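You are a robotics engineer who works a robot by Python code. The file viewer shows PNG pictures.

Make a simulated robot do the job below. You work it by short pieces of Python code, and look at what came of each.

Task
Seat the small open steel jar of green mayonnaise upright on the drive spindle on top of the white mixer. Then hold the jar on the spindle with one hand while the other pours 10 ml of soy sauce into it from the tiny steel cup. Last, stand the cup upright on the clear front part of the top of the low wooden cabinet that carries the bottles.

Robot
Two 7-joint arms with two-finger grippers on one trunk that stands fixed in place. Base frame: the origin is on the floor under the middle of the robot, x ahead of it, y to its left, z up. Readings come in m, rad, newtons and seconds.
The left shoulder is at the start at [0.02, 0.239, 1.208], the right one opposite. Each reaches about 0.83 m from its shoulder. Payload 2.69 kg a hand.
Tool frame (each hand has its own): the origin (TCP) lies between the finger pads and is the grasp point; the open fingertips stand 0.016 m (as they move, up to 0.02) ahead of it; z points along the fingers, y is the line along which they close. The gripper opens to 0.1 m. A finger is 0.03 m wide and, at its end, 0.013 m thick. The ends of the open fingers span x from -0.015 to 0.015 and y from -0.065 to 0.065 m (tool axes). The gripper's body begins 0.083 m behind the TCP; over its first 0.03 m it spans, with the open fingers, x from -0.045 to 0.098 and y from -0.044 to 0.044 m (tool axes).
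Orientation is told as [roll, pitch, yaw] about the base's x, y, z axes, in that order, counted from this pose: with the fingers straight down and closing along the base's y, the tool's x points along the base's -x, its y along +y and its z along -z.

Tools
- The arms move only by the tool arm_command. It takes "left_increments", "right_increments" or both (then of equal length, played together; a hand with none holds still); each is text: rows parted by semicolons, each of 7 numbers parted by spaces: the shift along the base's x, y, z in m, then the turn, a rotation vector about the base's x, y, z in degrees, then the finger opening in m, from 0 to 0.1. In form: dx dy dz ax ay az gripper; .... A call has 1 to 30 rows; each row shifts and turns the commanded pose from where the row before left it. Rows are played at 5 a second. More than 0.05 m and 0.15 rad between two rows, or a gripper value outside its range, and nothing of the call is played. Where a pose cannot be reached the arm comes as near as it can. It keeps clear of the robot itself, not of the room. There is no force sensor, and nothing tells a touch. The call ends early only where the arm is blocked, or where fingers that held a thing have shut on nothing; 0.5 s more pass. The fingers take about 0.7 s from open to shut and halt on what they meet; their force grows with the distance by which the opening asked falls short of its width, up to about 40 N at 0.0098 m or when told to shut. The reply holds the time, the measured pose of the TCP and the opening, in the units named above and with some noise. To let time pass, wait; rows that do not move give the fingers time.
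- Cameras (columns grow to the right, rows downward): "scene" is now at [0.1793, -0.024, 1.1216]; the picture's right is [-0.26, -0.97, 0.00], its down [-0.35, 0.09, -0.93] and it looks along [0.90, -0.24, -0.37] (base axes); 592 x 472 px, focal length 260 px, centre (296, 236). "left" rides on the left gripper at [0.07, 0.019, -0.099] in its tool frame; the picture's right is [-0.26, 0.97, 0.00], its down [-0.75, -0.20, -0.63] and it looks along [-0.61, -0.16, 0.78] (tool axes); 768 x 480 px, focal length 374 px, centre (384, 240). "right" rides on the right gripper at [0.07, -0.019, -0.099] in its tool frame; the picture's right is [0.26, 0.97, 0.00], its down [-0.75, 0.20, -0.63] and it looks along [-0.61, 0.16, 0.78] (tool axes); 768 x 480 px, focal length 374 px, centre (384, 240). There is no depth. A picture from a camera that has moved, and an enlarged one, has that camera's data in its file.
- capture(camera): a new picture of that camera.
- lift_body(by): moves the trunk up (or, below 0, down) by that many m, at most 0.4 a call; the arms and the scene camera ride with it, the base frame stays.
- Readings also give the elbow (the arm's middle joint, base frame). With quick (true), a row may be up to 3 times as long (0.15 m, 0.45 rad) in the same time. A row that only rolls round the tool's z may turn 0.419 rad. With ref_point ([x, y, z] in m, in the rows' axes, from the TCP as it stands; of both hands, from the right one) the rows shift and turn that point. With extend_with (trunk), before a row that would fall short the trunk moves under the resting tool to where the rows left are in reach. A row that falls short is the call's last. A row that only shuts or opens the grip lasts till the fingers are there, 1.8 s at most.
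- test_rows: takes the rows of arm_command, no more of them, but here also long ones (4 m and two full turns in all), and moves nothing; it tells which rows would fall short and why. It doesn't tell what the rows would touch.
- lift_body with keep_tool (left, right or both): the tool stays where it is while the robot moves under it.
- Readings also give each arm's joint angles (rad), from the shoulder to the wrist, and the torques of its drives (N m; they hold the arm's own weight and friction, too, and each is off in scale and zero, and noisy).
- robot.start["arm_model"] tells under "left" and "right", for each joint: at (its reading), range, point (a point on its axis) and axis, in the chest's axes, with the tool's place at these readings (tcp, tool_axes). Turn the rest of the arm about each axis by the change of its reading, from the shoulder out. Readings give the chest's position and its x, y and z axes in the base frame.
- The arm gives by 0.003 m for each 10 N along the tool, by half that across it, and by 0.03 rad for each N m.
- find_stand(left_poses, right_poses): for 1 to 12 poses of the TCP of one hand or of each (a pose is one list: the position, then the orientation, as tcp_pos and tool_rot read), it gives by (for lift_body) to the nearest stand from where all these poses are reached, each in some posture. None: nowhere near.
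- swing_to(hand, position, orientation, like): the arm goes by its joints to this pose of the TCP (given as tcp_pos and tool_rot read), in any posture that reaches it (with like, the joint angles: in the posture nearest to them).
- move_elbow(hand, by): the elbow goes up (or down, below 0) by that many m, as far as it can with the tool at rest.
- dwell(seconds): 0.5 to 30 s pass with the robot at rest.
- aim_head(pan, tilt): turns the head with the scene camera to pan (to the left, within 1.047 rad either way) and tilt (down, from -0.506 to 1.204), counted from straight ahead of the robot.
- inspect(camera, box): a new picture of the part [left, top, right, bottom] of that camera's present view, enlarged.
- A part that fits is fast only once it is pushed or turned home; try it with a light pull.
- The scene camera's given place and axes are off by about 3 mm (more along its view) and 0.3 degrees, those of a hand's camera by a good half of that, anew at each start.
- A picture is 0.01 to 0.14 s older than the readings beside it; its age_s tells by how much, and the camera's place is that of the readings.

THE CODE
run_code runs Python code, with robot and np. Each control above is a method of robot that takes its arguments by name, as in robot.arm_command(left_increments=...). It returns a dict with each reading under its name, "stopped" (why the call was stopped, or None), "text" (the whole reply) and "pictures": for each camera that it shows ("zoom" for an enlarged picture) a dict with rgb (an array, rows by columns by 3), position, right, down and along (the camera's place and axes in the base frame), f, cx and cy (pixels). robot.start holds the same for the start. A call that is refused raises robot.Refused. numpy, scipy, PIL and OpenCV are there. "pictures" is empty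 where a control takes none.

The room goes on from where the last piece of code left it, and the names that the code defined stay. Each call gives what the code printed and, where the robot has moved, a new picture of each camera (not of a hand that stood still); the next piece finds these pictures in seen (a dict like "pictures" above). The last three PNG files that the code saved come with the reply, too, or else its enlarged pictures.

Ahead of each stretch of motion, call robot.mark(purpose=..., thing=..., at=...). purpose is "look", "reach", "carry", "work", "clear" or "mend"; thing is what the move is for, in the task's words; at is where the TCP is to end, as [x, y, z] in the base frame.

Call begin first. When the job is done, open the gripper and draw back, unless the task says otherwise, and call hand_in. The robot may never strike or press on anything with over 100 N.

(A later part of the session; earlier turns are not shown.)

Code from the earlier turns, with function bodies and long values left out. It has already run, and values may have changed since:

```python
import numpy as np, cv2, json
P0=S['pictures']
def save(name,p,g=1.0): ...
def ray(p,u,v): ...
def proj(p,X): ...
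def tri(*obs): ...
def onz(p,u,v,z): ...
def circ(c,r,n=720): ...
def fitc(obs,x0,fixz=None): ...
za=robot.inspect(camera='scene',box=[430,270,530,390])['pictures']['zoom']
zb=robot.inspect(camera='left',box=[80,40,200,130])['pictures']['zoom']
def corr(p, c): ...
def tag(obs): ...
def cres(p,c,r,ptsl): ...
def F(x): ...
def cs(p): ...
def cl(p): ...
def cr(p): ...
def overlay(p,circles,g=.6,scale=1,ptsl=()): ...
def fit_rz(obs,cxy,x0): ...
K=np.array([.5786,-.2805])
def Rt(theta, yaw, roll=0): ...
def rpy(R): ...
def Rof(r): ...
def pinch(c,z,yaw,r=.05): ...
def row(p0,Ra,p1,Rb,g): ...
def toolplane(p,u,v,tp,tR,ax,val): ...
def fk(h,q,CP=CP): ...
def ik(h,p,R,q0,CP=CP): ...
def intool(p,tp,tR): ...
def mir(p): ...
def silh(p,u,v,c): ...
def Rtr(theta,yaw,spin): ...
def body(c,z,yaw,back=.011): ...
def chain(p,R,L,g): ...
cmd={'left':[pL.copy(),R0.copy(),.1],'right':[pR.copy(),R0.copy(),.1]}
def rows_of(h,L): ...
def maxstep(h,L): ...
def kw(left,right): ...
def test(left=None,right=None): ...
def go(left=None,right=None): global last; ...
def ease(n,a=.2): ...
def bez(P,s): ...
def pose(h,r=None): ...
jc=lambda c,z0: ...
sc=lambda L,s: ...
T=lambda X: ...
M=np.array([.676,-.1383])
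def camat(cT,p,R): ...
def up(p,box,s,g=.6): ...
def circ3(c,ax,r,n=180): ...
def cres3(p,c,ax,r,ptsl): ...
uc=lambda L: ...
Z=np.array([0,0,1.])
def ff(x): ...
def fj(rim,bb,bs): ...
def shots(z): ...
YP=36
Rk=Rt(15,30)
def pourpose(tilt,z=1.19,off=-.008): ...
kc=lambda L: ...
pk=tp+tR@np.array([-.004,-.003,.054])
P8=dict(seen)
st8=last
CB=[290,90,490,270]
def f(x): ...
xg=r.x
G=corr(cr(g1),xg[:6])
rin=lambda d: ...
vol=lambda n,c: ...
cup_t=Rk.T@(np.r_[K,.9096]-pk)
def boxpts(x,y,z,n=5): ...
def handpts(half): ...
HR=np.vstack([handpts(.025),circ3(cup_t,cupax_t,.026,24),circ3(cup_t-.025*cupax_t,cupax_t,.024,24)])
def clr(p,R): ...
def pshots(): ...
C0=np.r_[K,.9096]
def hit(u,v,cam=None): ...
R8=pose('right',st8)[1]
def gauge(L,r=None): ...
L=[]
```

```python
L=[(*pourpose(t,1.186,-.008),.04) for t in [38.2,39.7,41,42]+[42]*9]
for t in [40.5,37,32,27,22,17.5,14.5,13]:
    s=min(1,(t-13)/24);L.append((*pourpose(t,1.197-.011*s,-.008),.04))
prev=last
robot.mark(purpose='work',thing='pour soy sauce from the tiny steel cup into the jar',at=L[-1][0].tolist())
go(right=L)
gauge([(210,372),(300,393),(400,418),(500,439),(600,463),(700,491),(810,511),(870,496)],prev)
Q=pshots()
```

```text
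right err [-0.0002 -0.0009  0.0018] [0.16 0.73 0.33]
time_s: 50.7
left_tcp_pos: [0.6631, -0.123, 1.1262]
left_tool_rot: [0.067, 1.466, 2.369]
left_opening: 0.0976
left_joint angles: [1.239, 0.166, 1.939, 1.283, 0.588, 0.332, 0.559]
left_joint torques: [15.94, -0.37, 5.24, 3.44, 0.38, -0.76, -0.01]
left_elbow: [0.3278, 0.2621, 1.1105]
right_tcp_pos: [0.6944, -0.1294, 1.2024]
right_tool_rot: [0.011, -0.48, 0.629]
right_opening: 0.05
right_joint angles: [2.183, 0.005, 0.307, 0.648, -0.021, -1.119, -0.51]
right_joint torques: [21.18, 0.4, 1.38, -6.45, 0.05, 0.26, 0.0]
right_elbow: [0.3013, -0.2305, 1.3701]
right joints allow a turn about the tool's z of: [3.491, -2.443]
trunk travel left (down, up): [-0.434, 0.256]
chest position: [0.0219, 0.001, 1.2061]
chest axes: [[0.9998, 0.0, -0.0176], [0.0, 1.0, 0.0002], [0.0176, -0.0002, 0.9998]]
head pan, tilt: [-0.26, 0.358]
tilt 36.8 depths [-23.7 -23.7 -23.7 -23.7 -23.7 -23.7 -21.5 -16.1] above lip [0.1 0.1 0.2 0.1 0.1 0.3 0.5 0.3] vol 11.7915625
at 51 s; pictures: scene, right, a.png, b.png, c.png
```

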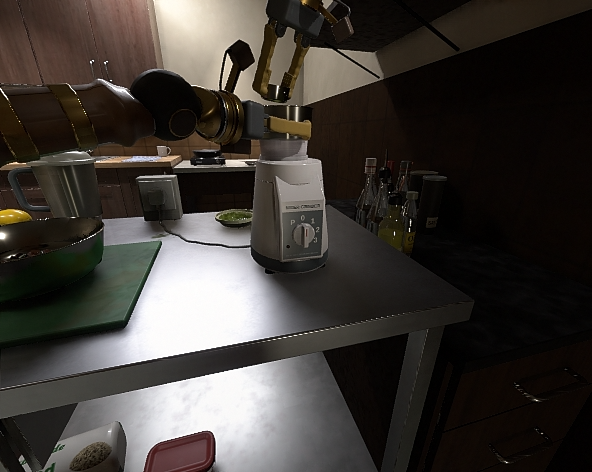

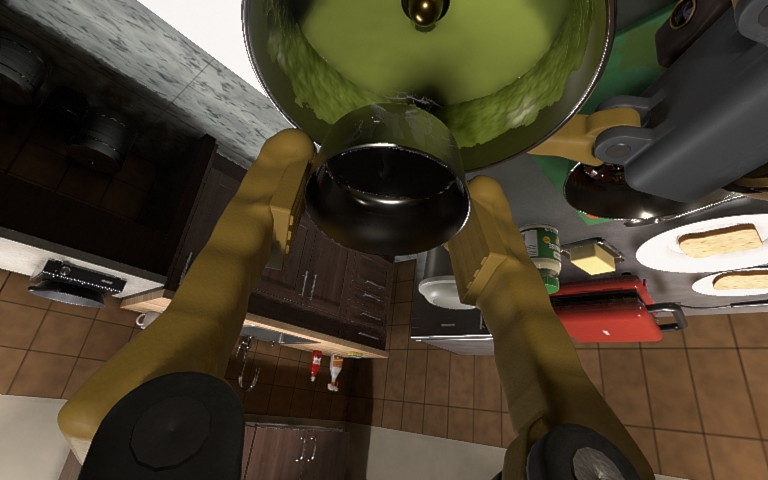

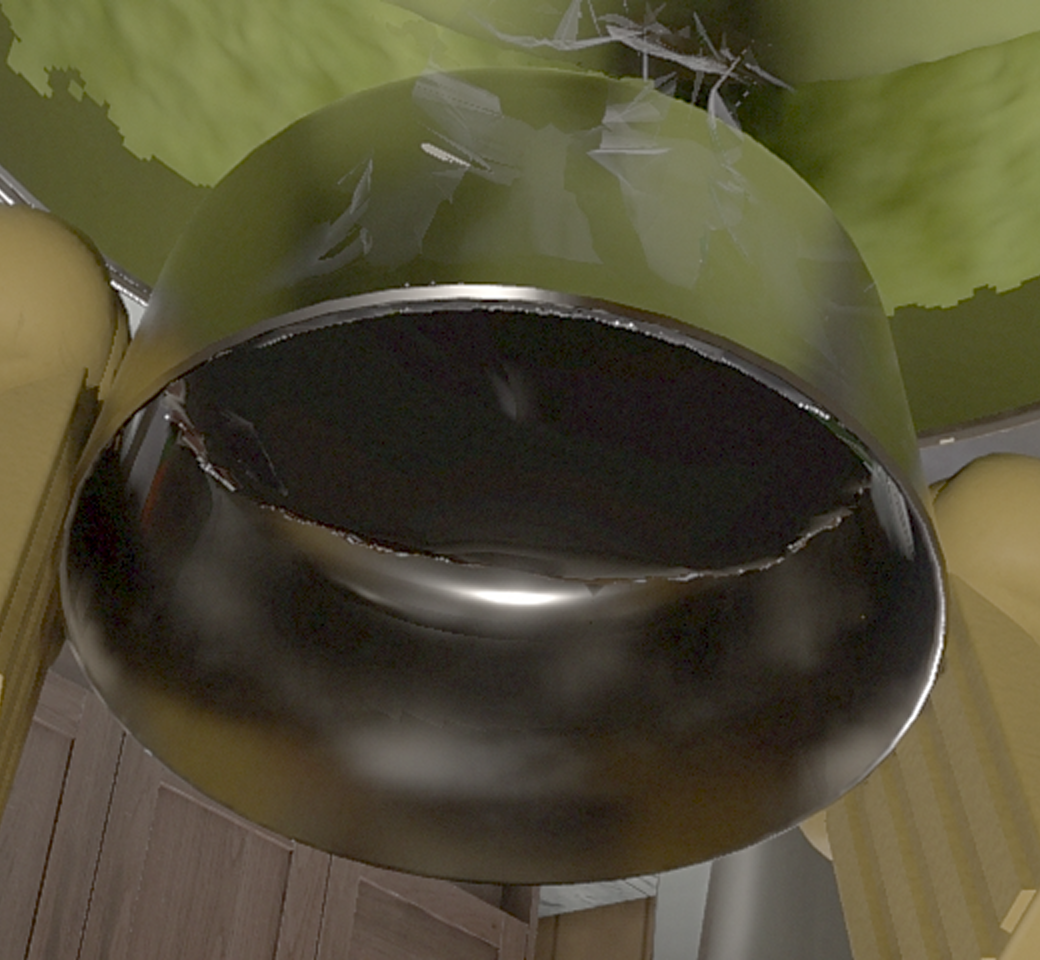

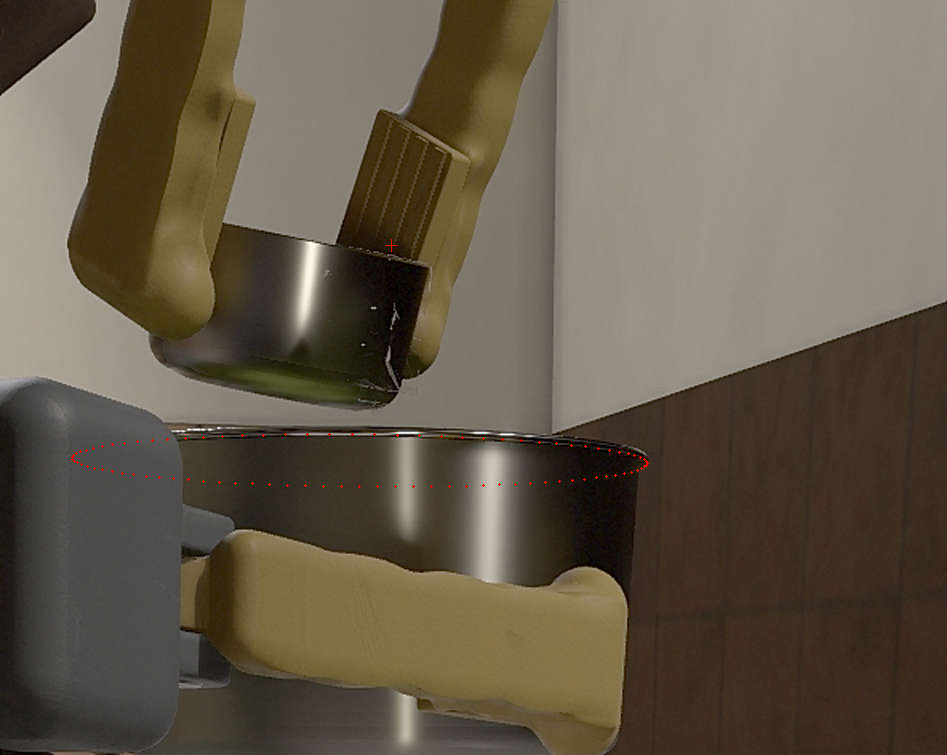

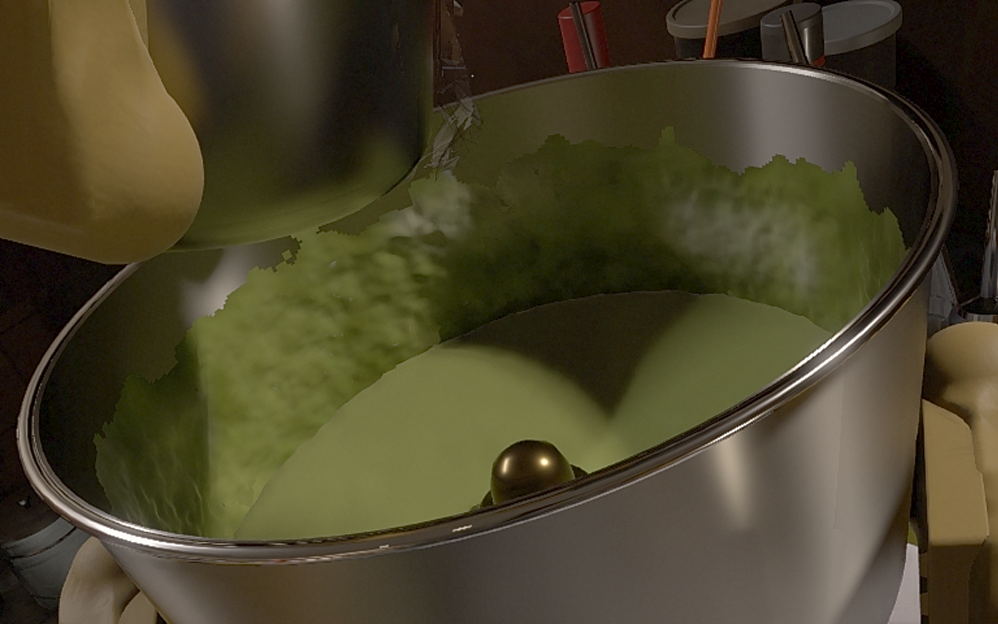

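```python
gauge([(175,420),(205,467),(280,511),(380,549),(480,568),(600,580),(700,575),(780,561),(830,526),(865,490)])
Q=pshots()
zc=robot.inspect(camera='scene',box=[400,220,592,400])['pictures']['zoom']
save('b.png',overlay(cs(zc),[([.53,-.58,.765],.025)],.45,1.6))
print('cab corner',tri((cs(za),240,362),(cl(zb),397,160)), onz(cs(za),240,362,.765),onz(cs(za),240,362,.769))
```

```text
tilt 12.4 depths [-19.9 -20.8 -23.5 -23.7 -23.7 -23.7 -22.6 -19.8 -18.6 -17.1] above lip [-12.5 -12.3 -13.8 -13.5 -13.5 -13.8 -13.5 -12.  -12.1 -11.7] vol 8.266015625
cab corner (array([ 0.4175, -0.3819,  0.7706]), [0.0034, 0.0034]) [ 0.4207 -0.3918  0.765 ] [ 0.418  -0.3877  0.769 ]
at 51 s; pictures: a.png, c.png, b.png
```

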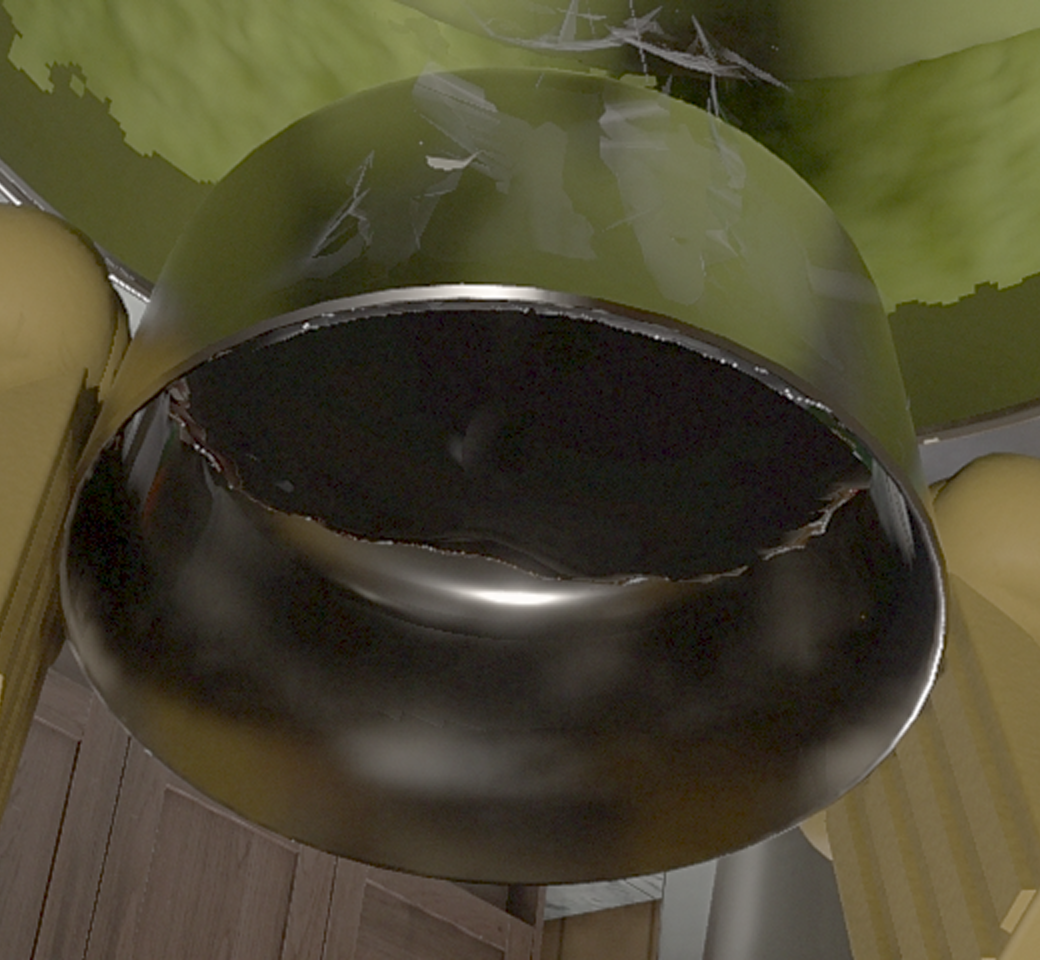

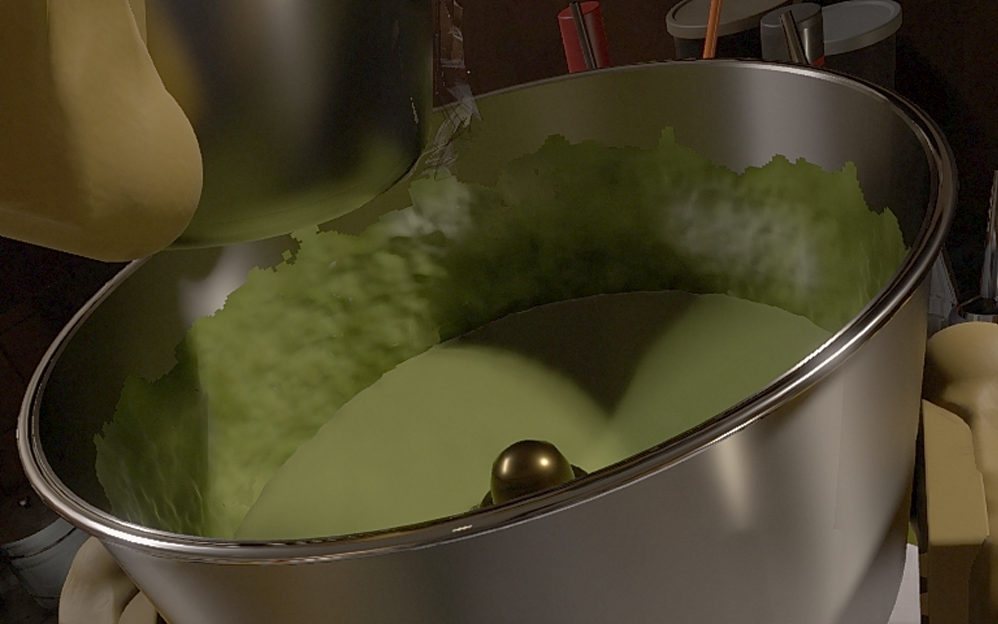

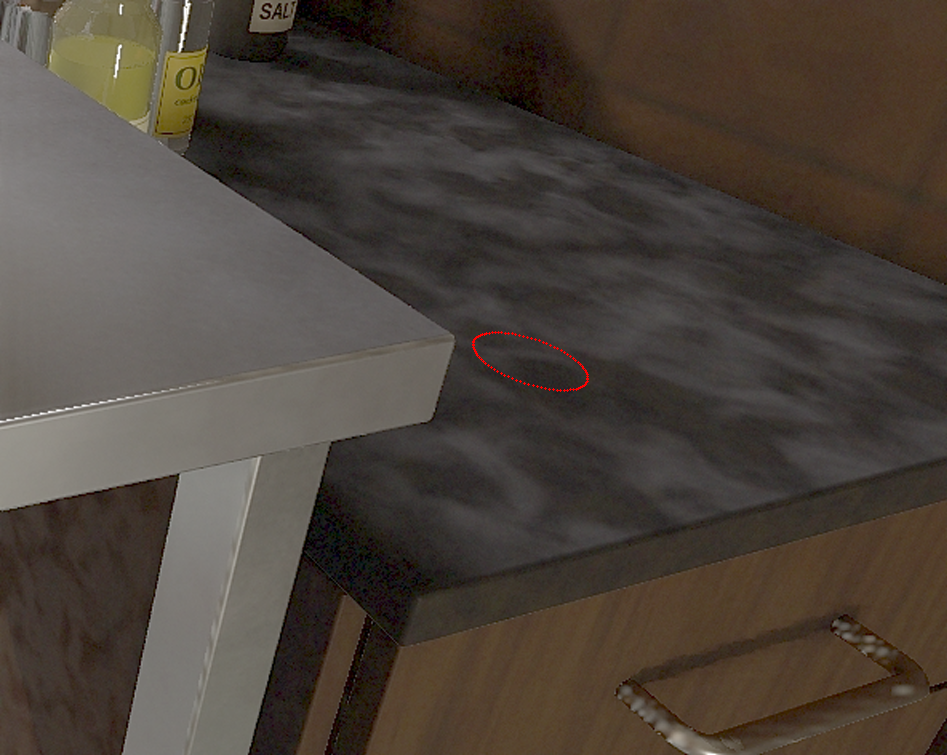

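```python
gauge([(175,420),(205,467),(780,561),(830,526),(865,490)])
YC=-10;Rp=Rt(15,YC);CZ=.767
place=np.array([.535,-.60,CZ+.0251])-Rp@cup_t
hv=place+[0,0,.025]
p0=cmd['right'][0];n=30;L4=[]
for s in ease(n,.3):
    p=bez([p0,p0+[-.09,-.09,.03],[.56,-.45,1.22],hv+[0,0,.17],hv],s)
    u=np.clip(s/.25,0,1)
    L4.append((p,Rt(28-13*u,YP+(YC-YP)*s),.04))
lp,lR=cmd['left'][:2];hd=np.r_[lR[:2,2],0];hd/=np.linalg.norm(hd)
lend=lp-.11*hd+[0,0,.012]
L5=[(lp,lR,.085)]*8+[(lp+[0,0,.001],lR,.1),(lp+[0,0,.002],lR,.1),(lp+[0,0,.002],lR,.1),(lp+[0,0,.002],lR,.1)]
L5+=[(lp+[0,0,.002]-.11*hd*s+[0,0,.01*s*s],lR,.1) for s in ease(12,.4)]
L5+=[L5[-1]]*(n-len(L5))
for p,R,g in L4:
    W=p+HR@R.T;dt=np.hypot(np.maximum(-.383-W[:,1],0),np.maximum(W[:,2]-.885,0)).min()
    print(p,clr(p,R),dt.round(3),W[:,0].max().round(3))
test(left=L5,right=L4);test(right=L4[1:]+[(place-[0,0,.01],Rp,.04)])
```

```text
tilt 12.4 depths [-19.9 -20.8 -19.8 -18.6 -17.1] above lip [-12.5 -12.3 -12.  -12.1 -11.7] vol 9.5413125
[ 0.6937 -0.1294  1.201 ] (np.float64(0.04), np.float64(0.016)) 0.289 0.735
[ 0.6908 -0.1324  1.2019] (np.float64(0.041), np.float64(0.017)) 0.29 0.732
[ 0.6862 -0.1375  1.2034] (np.float64(0.042), np.float64(0.018)) 0.291 0.727
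[ 0.6798 -0.1452  1.2052] (np.float64(0.043), np.float64(0.019)) 0.294 0.721
[ 0.672  -0.1558  1.2073] (np.float64(0.044), np.float64(0.02)) 0.296 0.712
[ 0.6627 -0.1697  1.2093] (np.float64(0.044), np.float64(0.021)) 0.299 0.702
[ 0.6523 -0.1876  1.2106] (np.float64(0.045), np.float64(0.024)) 0.301 0.691
[ 0.641  -0.2096  1.2108] (np.float64(0.047), np.float64(0.027)) 0.302 0.678
[ 0.6291 -0.2363  1.2089] (np.float64(0.054), np.float64(0.035)) 0.3 0.666
[ 0.6174 -0.2659  1.2043] (np.float64(0.064), np.float64(0.053)) 0.296 0.655
[ 0.6067 -0.2965  1.1969] (np.float64(0.084), np.float64(0.08)) 0.289 0.643
[ 0.5969 -0.3277  1.1865] (np.float64(0.109), np.float64(0.109)) 0.278 0.632
[ 0.5879 -0.3589  1.1731] (np.float64(0.138), np.float64(0.135)) 0.265 0.622
[ 0.5798 -0.3898  1.1566] (np.float64(0.169), np.float64(0.154)) 0.248 0.613
[ 0.5725 -0.42    1.1371] (np.float64(0.198), np.float64(0.177)) 0.229 0.604
[ 0.5659 -0.449   1.1148] (np.float64(0.226), np.float64(0.202)) 0.209 0.596
[ 0.5601 -0.4765  1.0897] (np.float64(0.252), np.float64(0.227)) 0.19 0.588
[ 0.5549 -0.5021  1.0621] (np.float64(0.275), np.float64(0.25)) 0.174 0.582
[ 0.5505 -0.5255  1.0323] (np.float64(0.298), np.float64(0.271)) 0.162 0.576
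[ 0.5467 -0.5464  1.0007] (np.float64(0.32), np.float64(0.289)) 0.154 0.57
[ 0.5436 -0.5645  0.9676] (np.float64(0.342), np.float64(0.302)) 0.153 0.567
[ 0.5412 -0.5786  0.9354] (np.float64(0.362), np.float64(0.312)) 0.158 0.565
[ 0.5396 -0.5887  0.9066] (np.float64(0.379), np.float64(0.319)) 0.161 0.565
[ 0.5386 -0.5954  0.8815] (np.float64(0.391), np.float64(0.323)) 0.161 0.565
[ 0.5379 -0.5995  0.8605] (np.float64(0.401), np.float64(0.324)) 0.16 0.565
[ 0.5376 -0.6018  0.8436] (np.float64(0.409), np.float64(0.325)) 0.158 0.566
[ 0.5374 -0.6029  0.8306] (np.float64(0.414), np.float64(0.325)) 0.156 0.566
[ 0.5373 -0.6034  0.8214] (np.float64(0.418), np.float64(0.325)) 0.156 0.566
[ 0.5373 -0.6035  0.816 ] (np.float64(0.42), np.float64(0.325)) 0.155 0.567
[ 0.5373 -0.6035  0.8142] (np.float64(0.421), np.float64(0.325)) 0.155 0.567
left (30, np.float64(0.0153), np.float64(0.0))
right (30, np.float64(0.0381), np.float64(0.054))
every row is in reach
right (30, np.float64(0.0381), np.float64(0.054))
every row is in reach
at 51 s; pictures: scene
```

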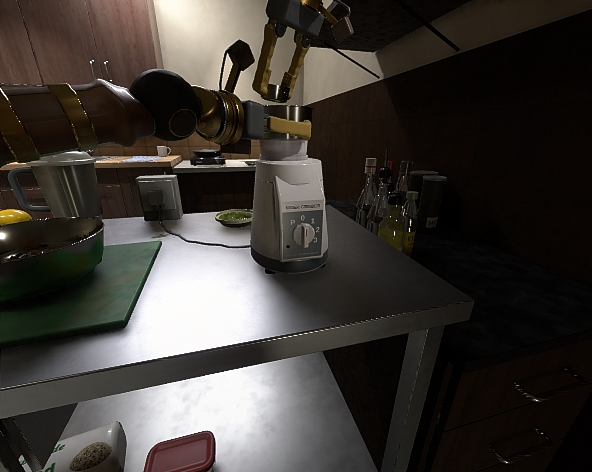

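```python
robot.mark(purpose='carry',thing='tiny steel cup',at=place.tolist())
go(left=L5,right=L4)
```

```text
left err [-0.0006  0.0012  0.0002] [ 0.09  0.13 -0.27]
right err [-0.0018  0.0004  0.0016] [-0.01 -0.07 -0.03]
time_s: 58.6
left_tcp_pos: [0.5903, -0.0399, 1.1349]
left_tool_rot: [0.106, 1.465, 2.405]
left_opening: 0.1
left_joint angles: [1.096, 0.471, 2.053, 1.785, 0.525, 0.511, 0.632]
left_joint torques: [14.91, 0.71, 7.59, 3.12, -0.36, -0.96, -0.01]
left_elbow: [0.2919, 0.3632, 1.083]
right_tcp_pos: [0.5355, -0.6031, 0.8158]
right_tool_rot: [0.0, -0.263, -0.175]
right_opening: 0.05
right_joint angles: [1.614, 0.73, 0.131, 0.733, -0.009, -0.635, -0.564]
right_joint torques: [16.97, -0.69, 0.89, -5.28, 0.02, 0.04, 0.03]
right_elbow: [0.2641, -0.4514, 1.1867]
left joints allow a turn about the tool's z of: [6.283, -2.967]
right joints allow a turn about the tool's z of: [3.665, -2.618]
trunk travel left (down, up): [-0.434, 0.256]
chest position: [0.0211, -0.0002, 1.2078]
chest axes: [[0.9998, 0.0001, -0.0174], [-0.0001, 1.0, 0.0001], [0.0174, -0.0001, 0.9998]]
head pan, tilt: [-0.26, 0.358]
at 59 s; pictures: scene, right, left
```

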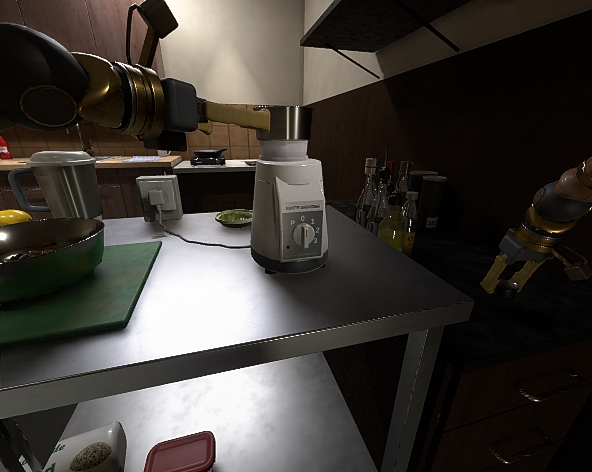

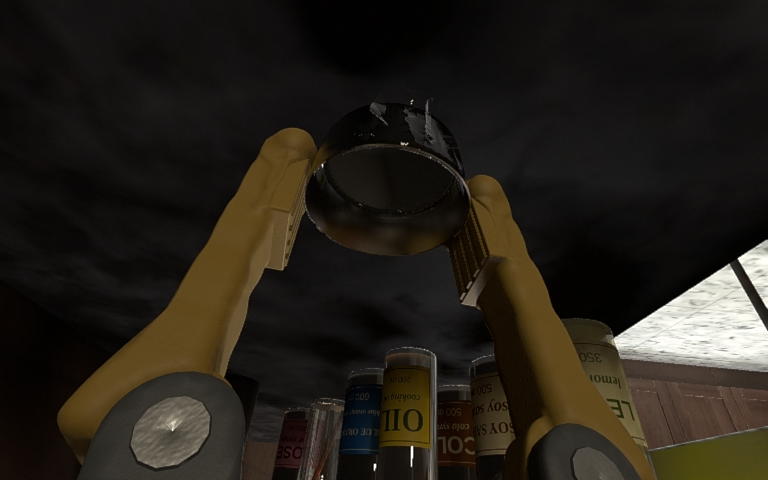

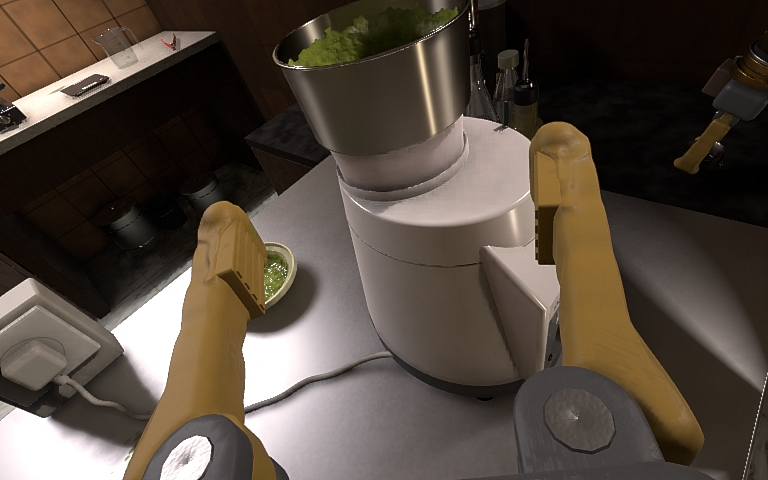

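```python
P9=dict(seen)
from scipy.ndimage import map_coordinates, gaussian_filter
def samp(p,z,xs,ys):
    Xg,Yg=np.meshgrid(xs,ys);q=proj(p,np.c_[Xg.ravel(),Yg.ravel(),np.full(Xg.size,z)])
    im=gaussian_filter(p['rgb'].astype(float).mean(2),1)
    a=map_coordinates(im,[q[:,1]-.5,q[:,0]-.5],order=1).reshape(Xg.shape);a=np.log(a+3)
    return gaussian_filter(a,1)-gaussian_filter(a,8)
def sweep(A,B,xs,ys):
    zs=np.arange(.75,.785,.001);c=[np.corrcoef(samp(A,z,xs,ys).ravel(),samp(B,z,xs,ys).ravel())[0,1] for z in zs];i=np.argmax(c);return zs[i].round(4),round(c[i],2)
print(sweep(cs(zc),cr(P0['right']),np.arange(.56,.68,.002),np.arange(-.82,-.66,.002)))
# right camera placed by the commanded pose (same frame as cup_t)
GT=intool(corr(cr(P8['right']),xg[:6]),pk,Rk);NowR=camat(GT,*cmd['right'][:2]);NowR['rgb']=P9['right']['rgb']
print(sweep(cs(zc),NowR,np.arange(.52,.58,.002),np.arange(-.78,-.69,.002)),sweep(cr(P0['right']),NowR,np.arange(.52,.6,.002),np.arange(-.51,-.44,.002)))
g3=robot.inspect(camera='right',box=CB)['pictures']['zoom']
g4=robot.inspect(camera='scene',box=[465,255,555,330])['pictures']['zoom']
cc=cmd['right'][0]+Rp@cup_t
save('a.png',overlay(G|{'rgb':g3['rgb']},[([*K,.9096-.0105],.0238),([*K,.9096-.0165],.0232)],.42,2)[:,250:1290]);save('b.png',overlay(cs(g4),[(cc,.026),(cc-[0,0,.0225],.0236)],.4,1.6))
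```

```text
(np.float64(0.765), np.float64(0.38))
(np.float64(0.763), np.float64(0.4)) (np.float64(0.752), np.float64(0.27))
at 59 s; pictures: a.png, b.png
```

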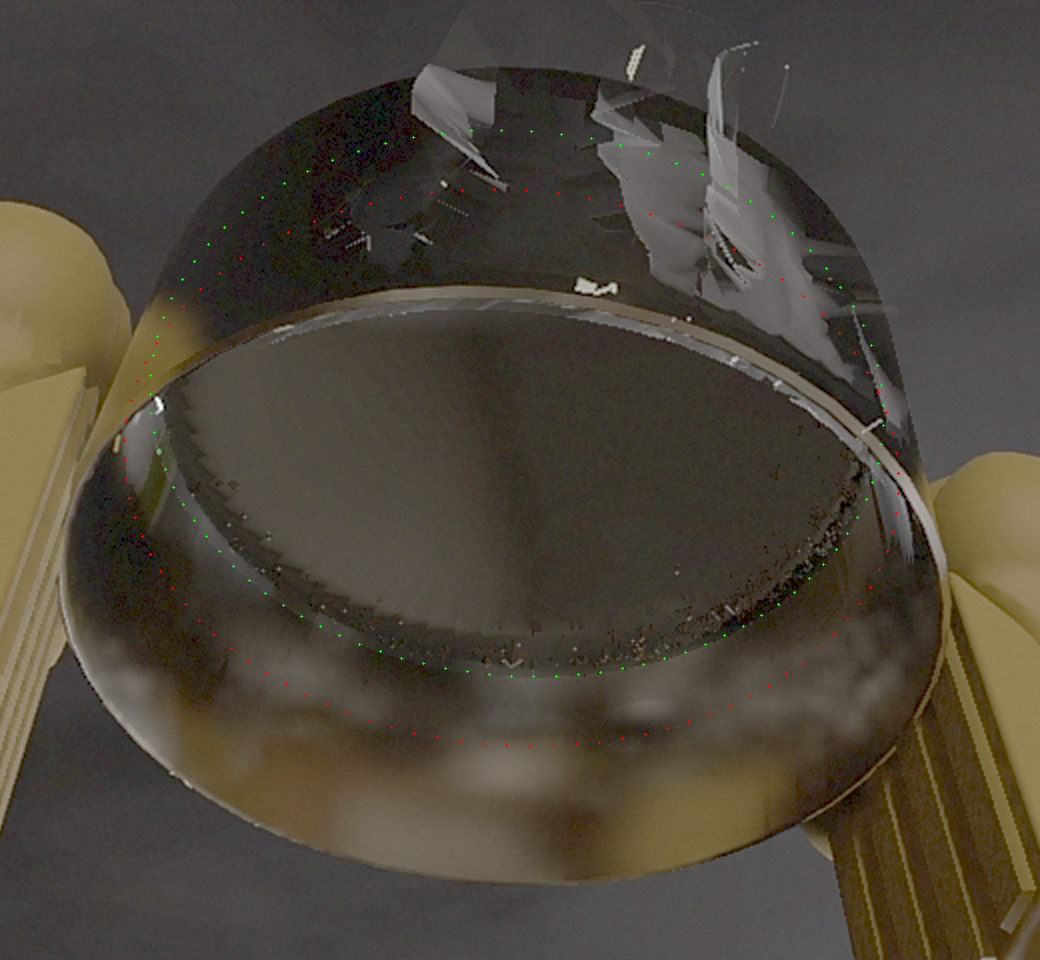

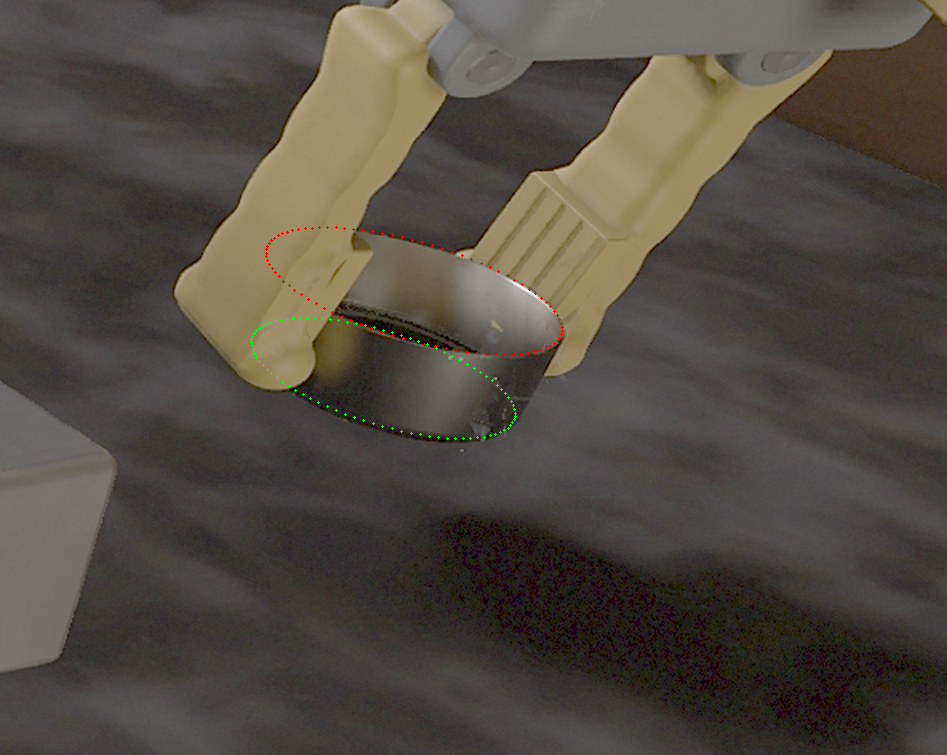

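```python
p0=cmd['right'][0];pl=p0-[0,0,.0285]
robot.mark(purpose='carry',thing='tiny steel cup',at=pl.tolist())
go(right=[(p0+(pl-p0)*s,Rp,.04) for s in (.1,.32,.56,.75,.88,.96,1)])
g3=robot.inspect(camera='right',box=[230,40,540,280])['pictures']['zoom']
g4=robot.inspect(camera='scene',box=[465,255,555,330])['pictures']['zoom']
cc=cmd['right'][0]+Rp@cup_t
save('a.png',g3,.42);save('b.png',overlay(cs(g4),[(cc,.026)],.4,1.6))
```

```text
right err [-0.0003 -0.0011  0.0038] [0.36 0.16 0.29]
time_s: 60.2
left_tcp_pos: [0.5889, -0.041, 1.1363]
left_tool_rot: [0.104, 1.465, 2.403]
left_opening: 0.1
left_joint angles: [1.094, 0.471, 2.054, 1.787, 0.524, 0.513, 0.634]
left_joint torques: [14.9, 0.93, 7.33, 2.95, -0.26, -0.97, -0.08]
left_elbow: [0.2919, 0.3632, 1.083]
right_tcp_pos: [0.537, -0.6046, 0.7895]
right_tool_rot: [0.006, -0.258, -0.171]
right_opening: 0.05
right_joint angles: [1.457, 0.707, 0.202, 0.567, 0.042, -0.688, -0.593]
right_joint torques: [14.73, 0.62, 0.91, -4.41, 0.04, 0.02, -0.05]
right_elbow: [0.2624, -0.4434, 1.1515]
right joints allow a turn about the tool's z of: [0.175, 0.0]
trunk travel left (down, up): [-0.434, 0.256]
chest position: [0.0206, 0.0003, 1.2079]
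chest axes: [[0.9999, 0.0, -0.0169], [-0.0001, 1.0, -0.0004], [0.0169, 0.0004, 0.9999]]
head pan, tilt: [-0.26, 0.358]
at 60 s; pictures: scene, right, a.png, b.png
```

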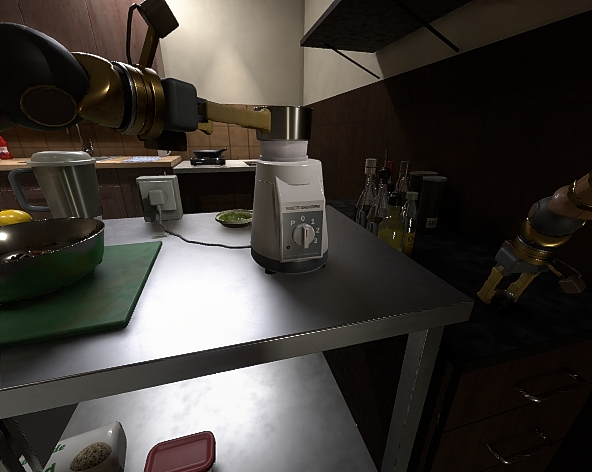

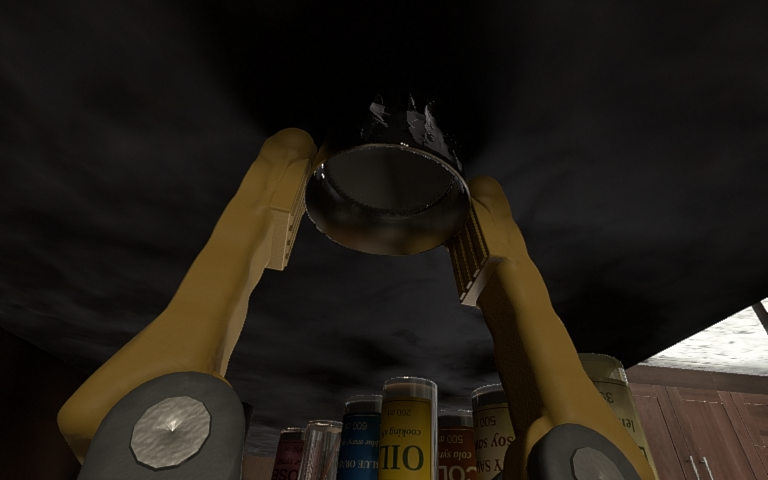

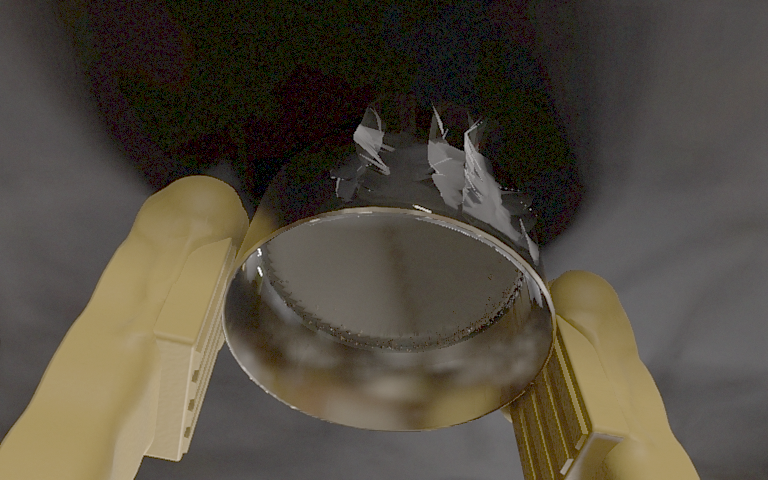

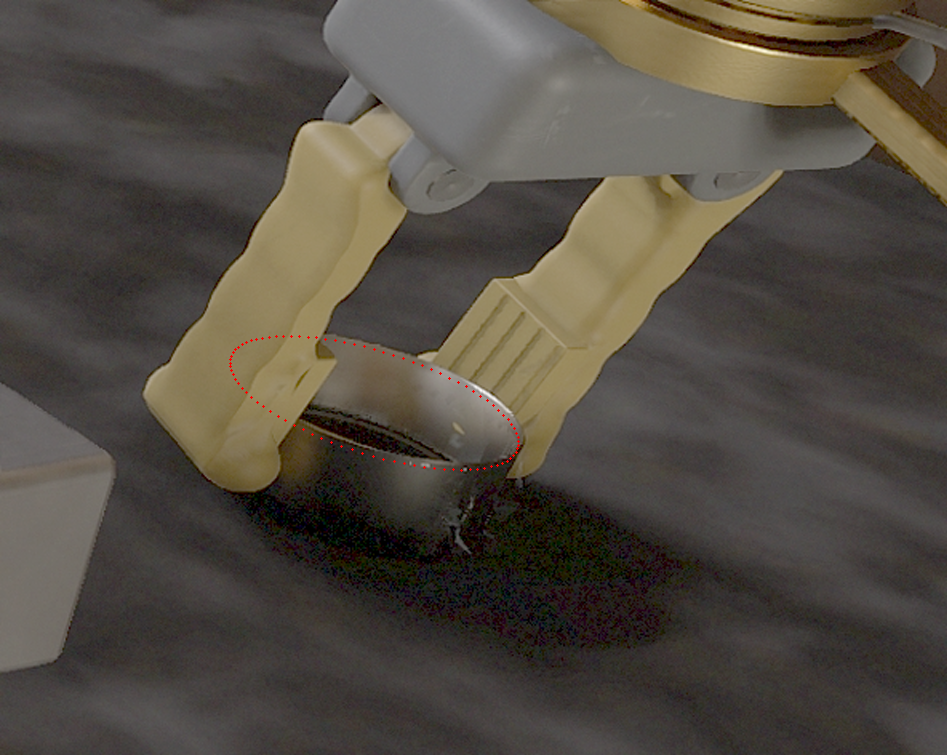

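```python
p0=cmd['right'][0]+[0,0,.0015];pe=p0-.10*Rp[:,2]
robot.mark(purpose='clear',thing='tiny steel cup',at=pe.tolist())
go(right=[(p0,Rp,.056),(p0,Rp,.072),(p0,Rp,.076)]+[(p0+(pe-p0)*s,Rp,.076) for s in ease(7,.4)])
f1=robot.inspect(camera='scene',box=[440,230,570,350])['pictures']['zoom']
f2=robot.inspect(camera='scene',box=[215,90,355,290])['pictures']['zoom']
f3=robot.inspect(camera='scene',box=[240,95,330,175])['pictures']['zoom']
save('a.png',overlay(cs(f1),[([.535,-.6,.7905],.026)],.42,1.5));save('b.png',overlay(f2,[],.6,1.6));save('c.png',overlay(cs(f3),[([*M,1.0841],.0447),([*M,1.1108],.0483),([*M,1.162],.0536)],.7,1.6))
```

```text
right err [-0.002   0.0002 -0.0002] [ 0.14 -0.15 -0.1 ]
time_s: 62.9
left_tcp_pos: [0.5893, -0.0415, 1.1359]
left_tool_rot: [0.104, 1.465, 2.403]
left_opening: 0.1
left_joint angles: [1.094, 0.471, 2.054, 1.787, 0.524, 0.513, 0.634]
left_joint torques: [15.71, 1.49, 7.38, 3.12, -0.26, -0.89, -0.08]
left_elbow: [0.2919, 0.3632, 1.083]
right_tcp_pos: [0.5098, -0.5988, 0.8836]
right_tool_rot: [0.003, -0.264, -0.177]
right_opening: 0.0757
right_joint angles: [2.002, 0.77, -0.08, 1.11, -0.108, -0.543, -0.51]
right_joint torques: [16.49, -5.25, 1.45, -4.67, -0.03, 0.04, -0.01]
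right_elbow: [0.242, -0.4647, 1.2764]
right joints allow a turn about the tool's z of: [4.014, -2.967]
trunk travel left (down, up): [-0.434, 0.256]
chest position: [0.021, -0.0002, 1.2078]
chest axes: [[0.9999, 0.0001, -0.0173], [-0.0001, 1.0, 0.0001], [0.0173, -0.0001, 0.9999]]
head pan, tilt: [-0.26, 0.358]
at 63 s; pictures: scene, right, a.png, b.png, c.png
```

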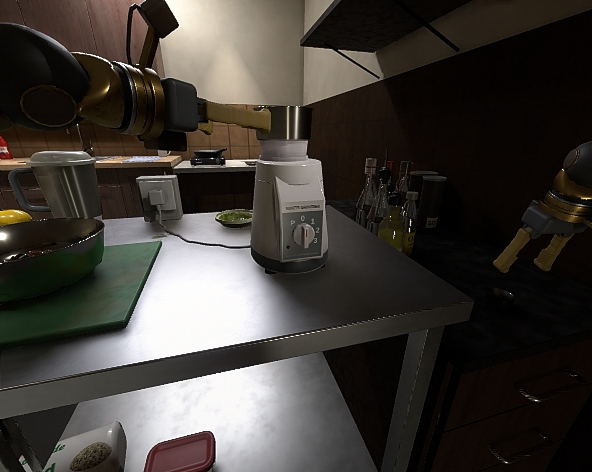

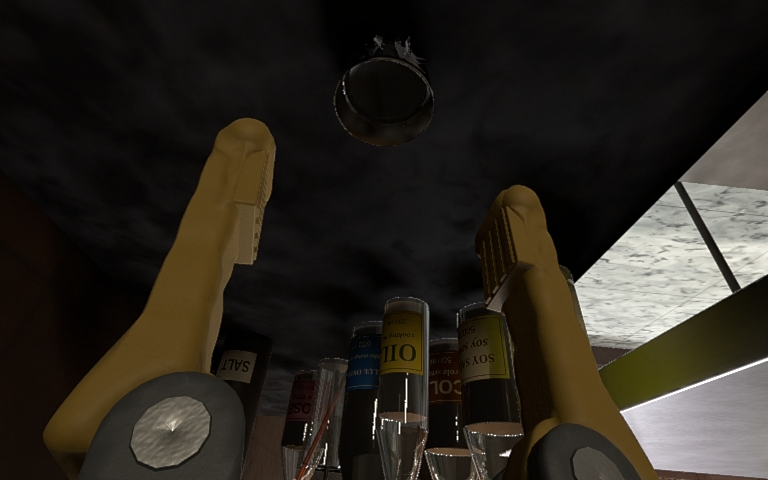

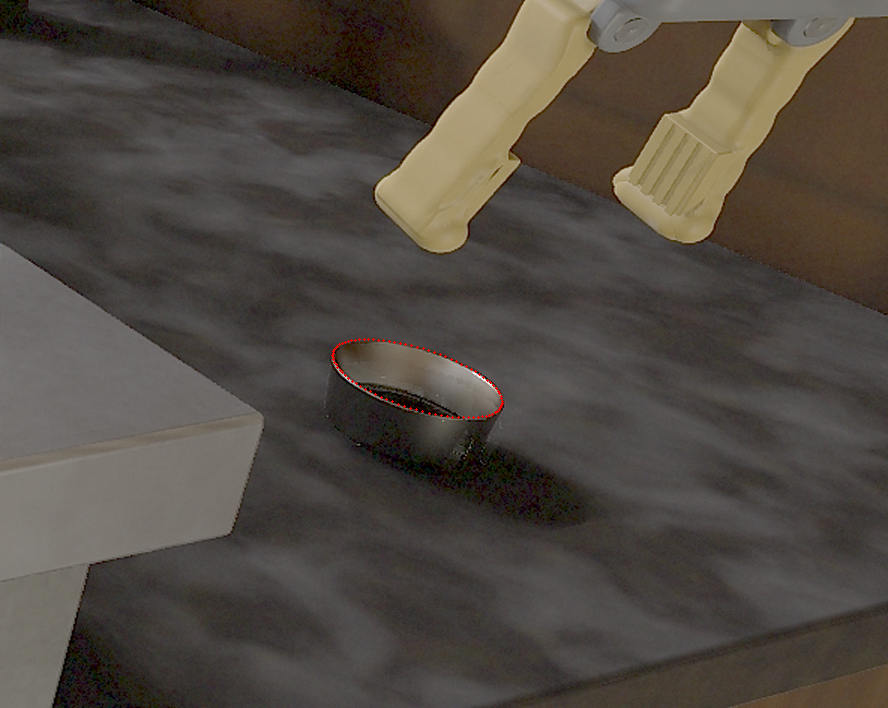

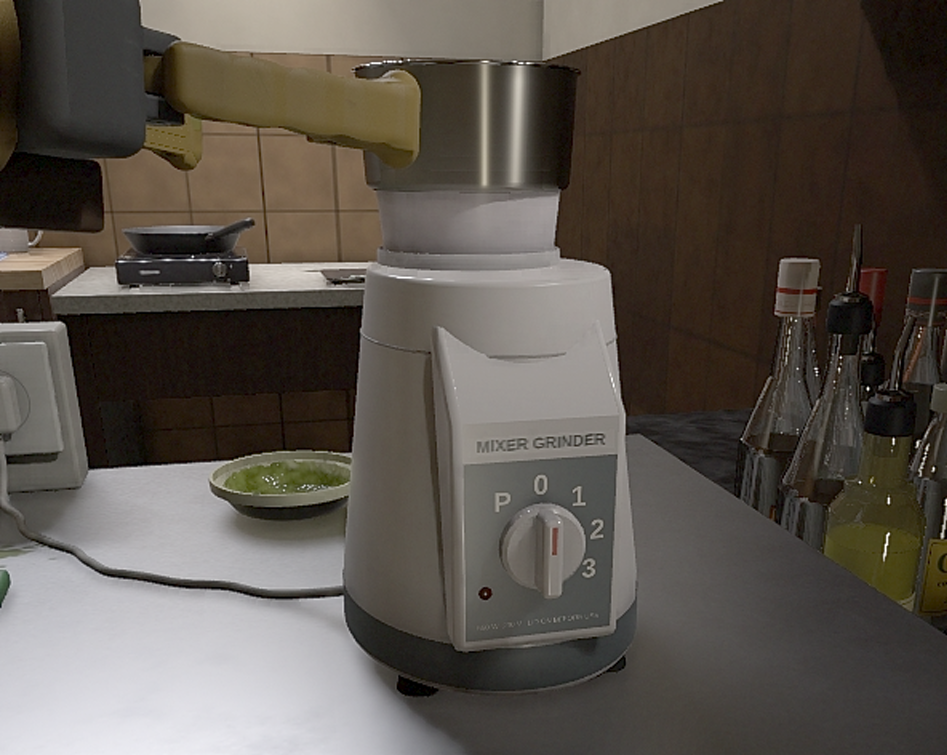

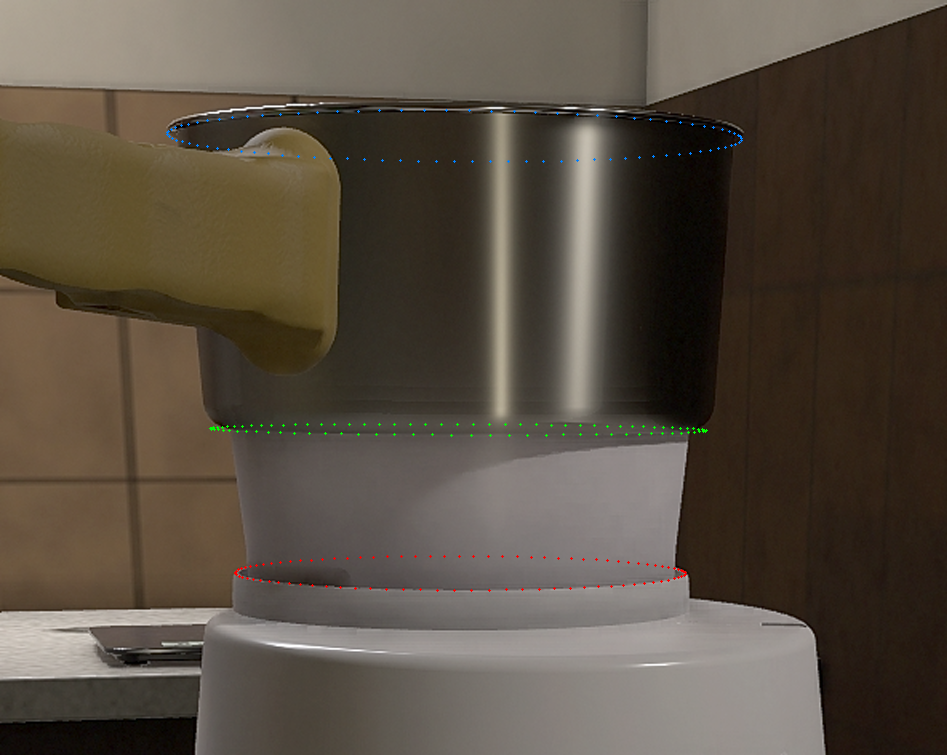

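Request:
hand_in()

```text
Handed in.
```

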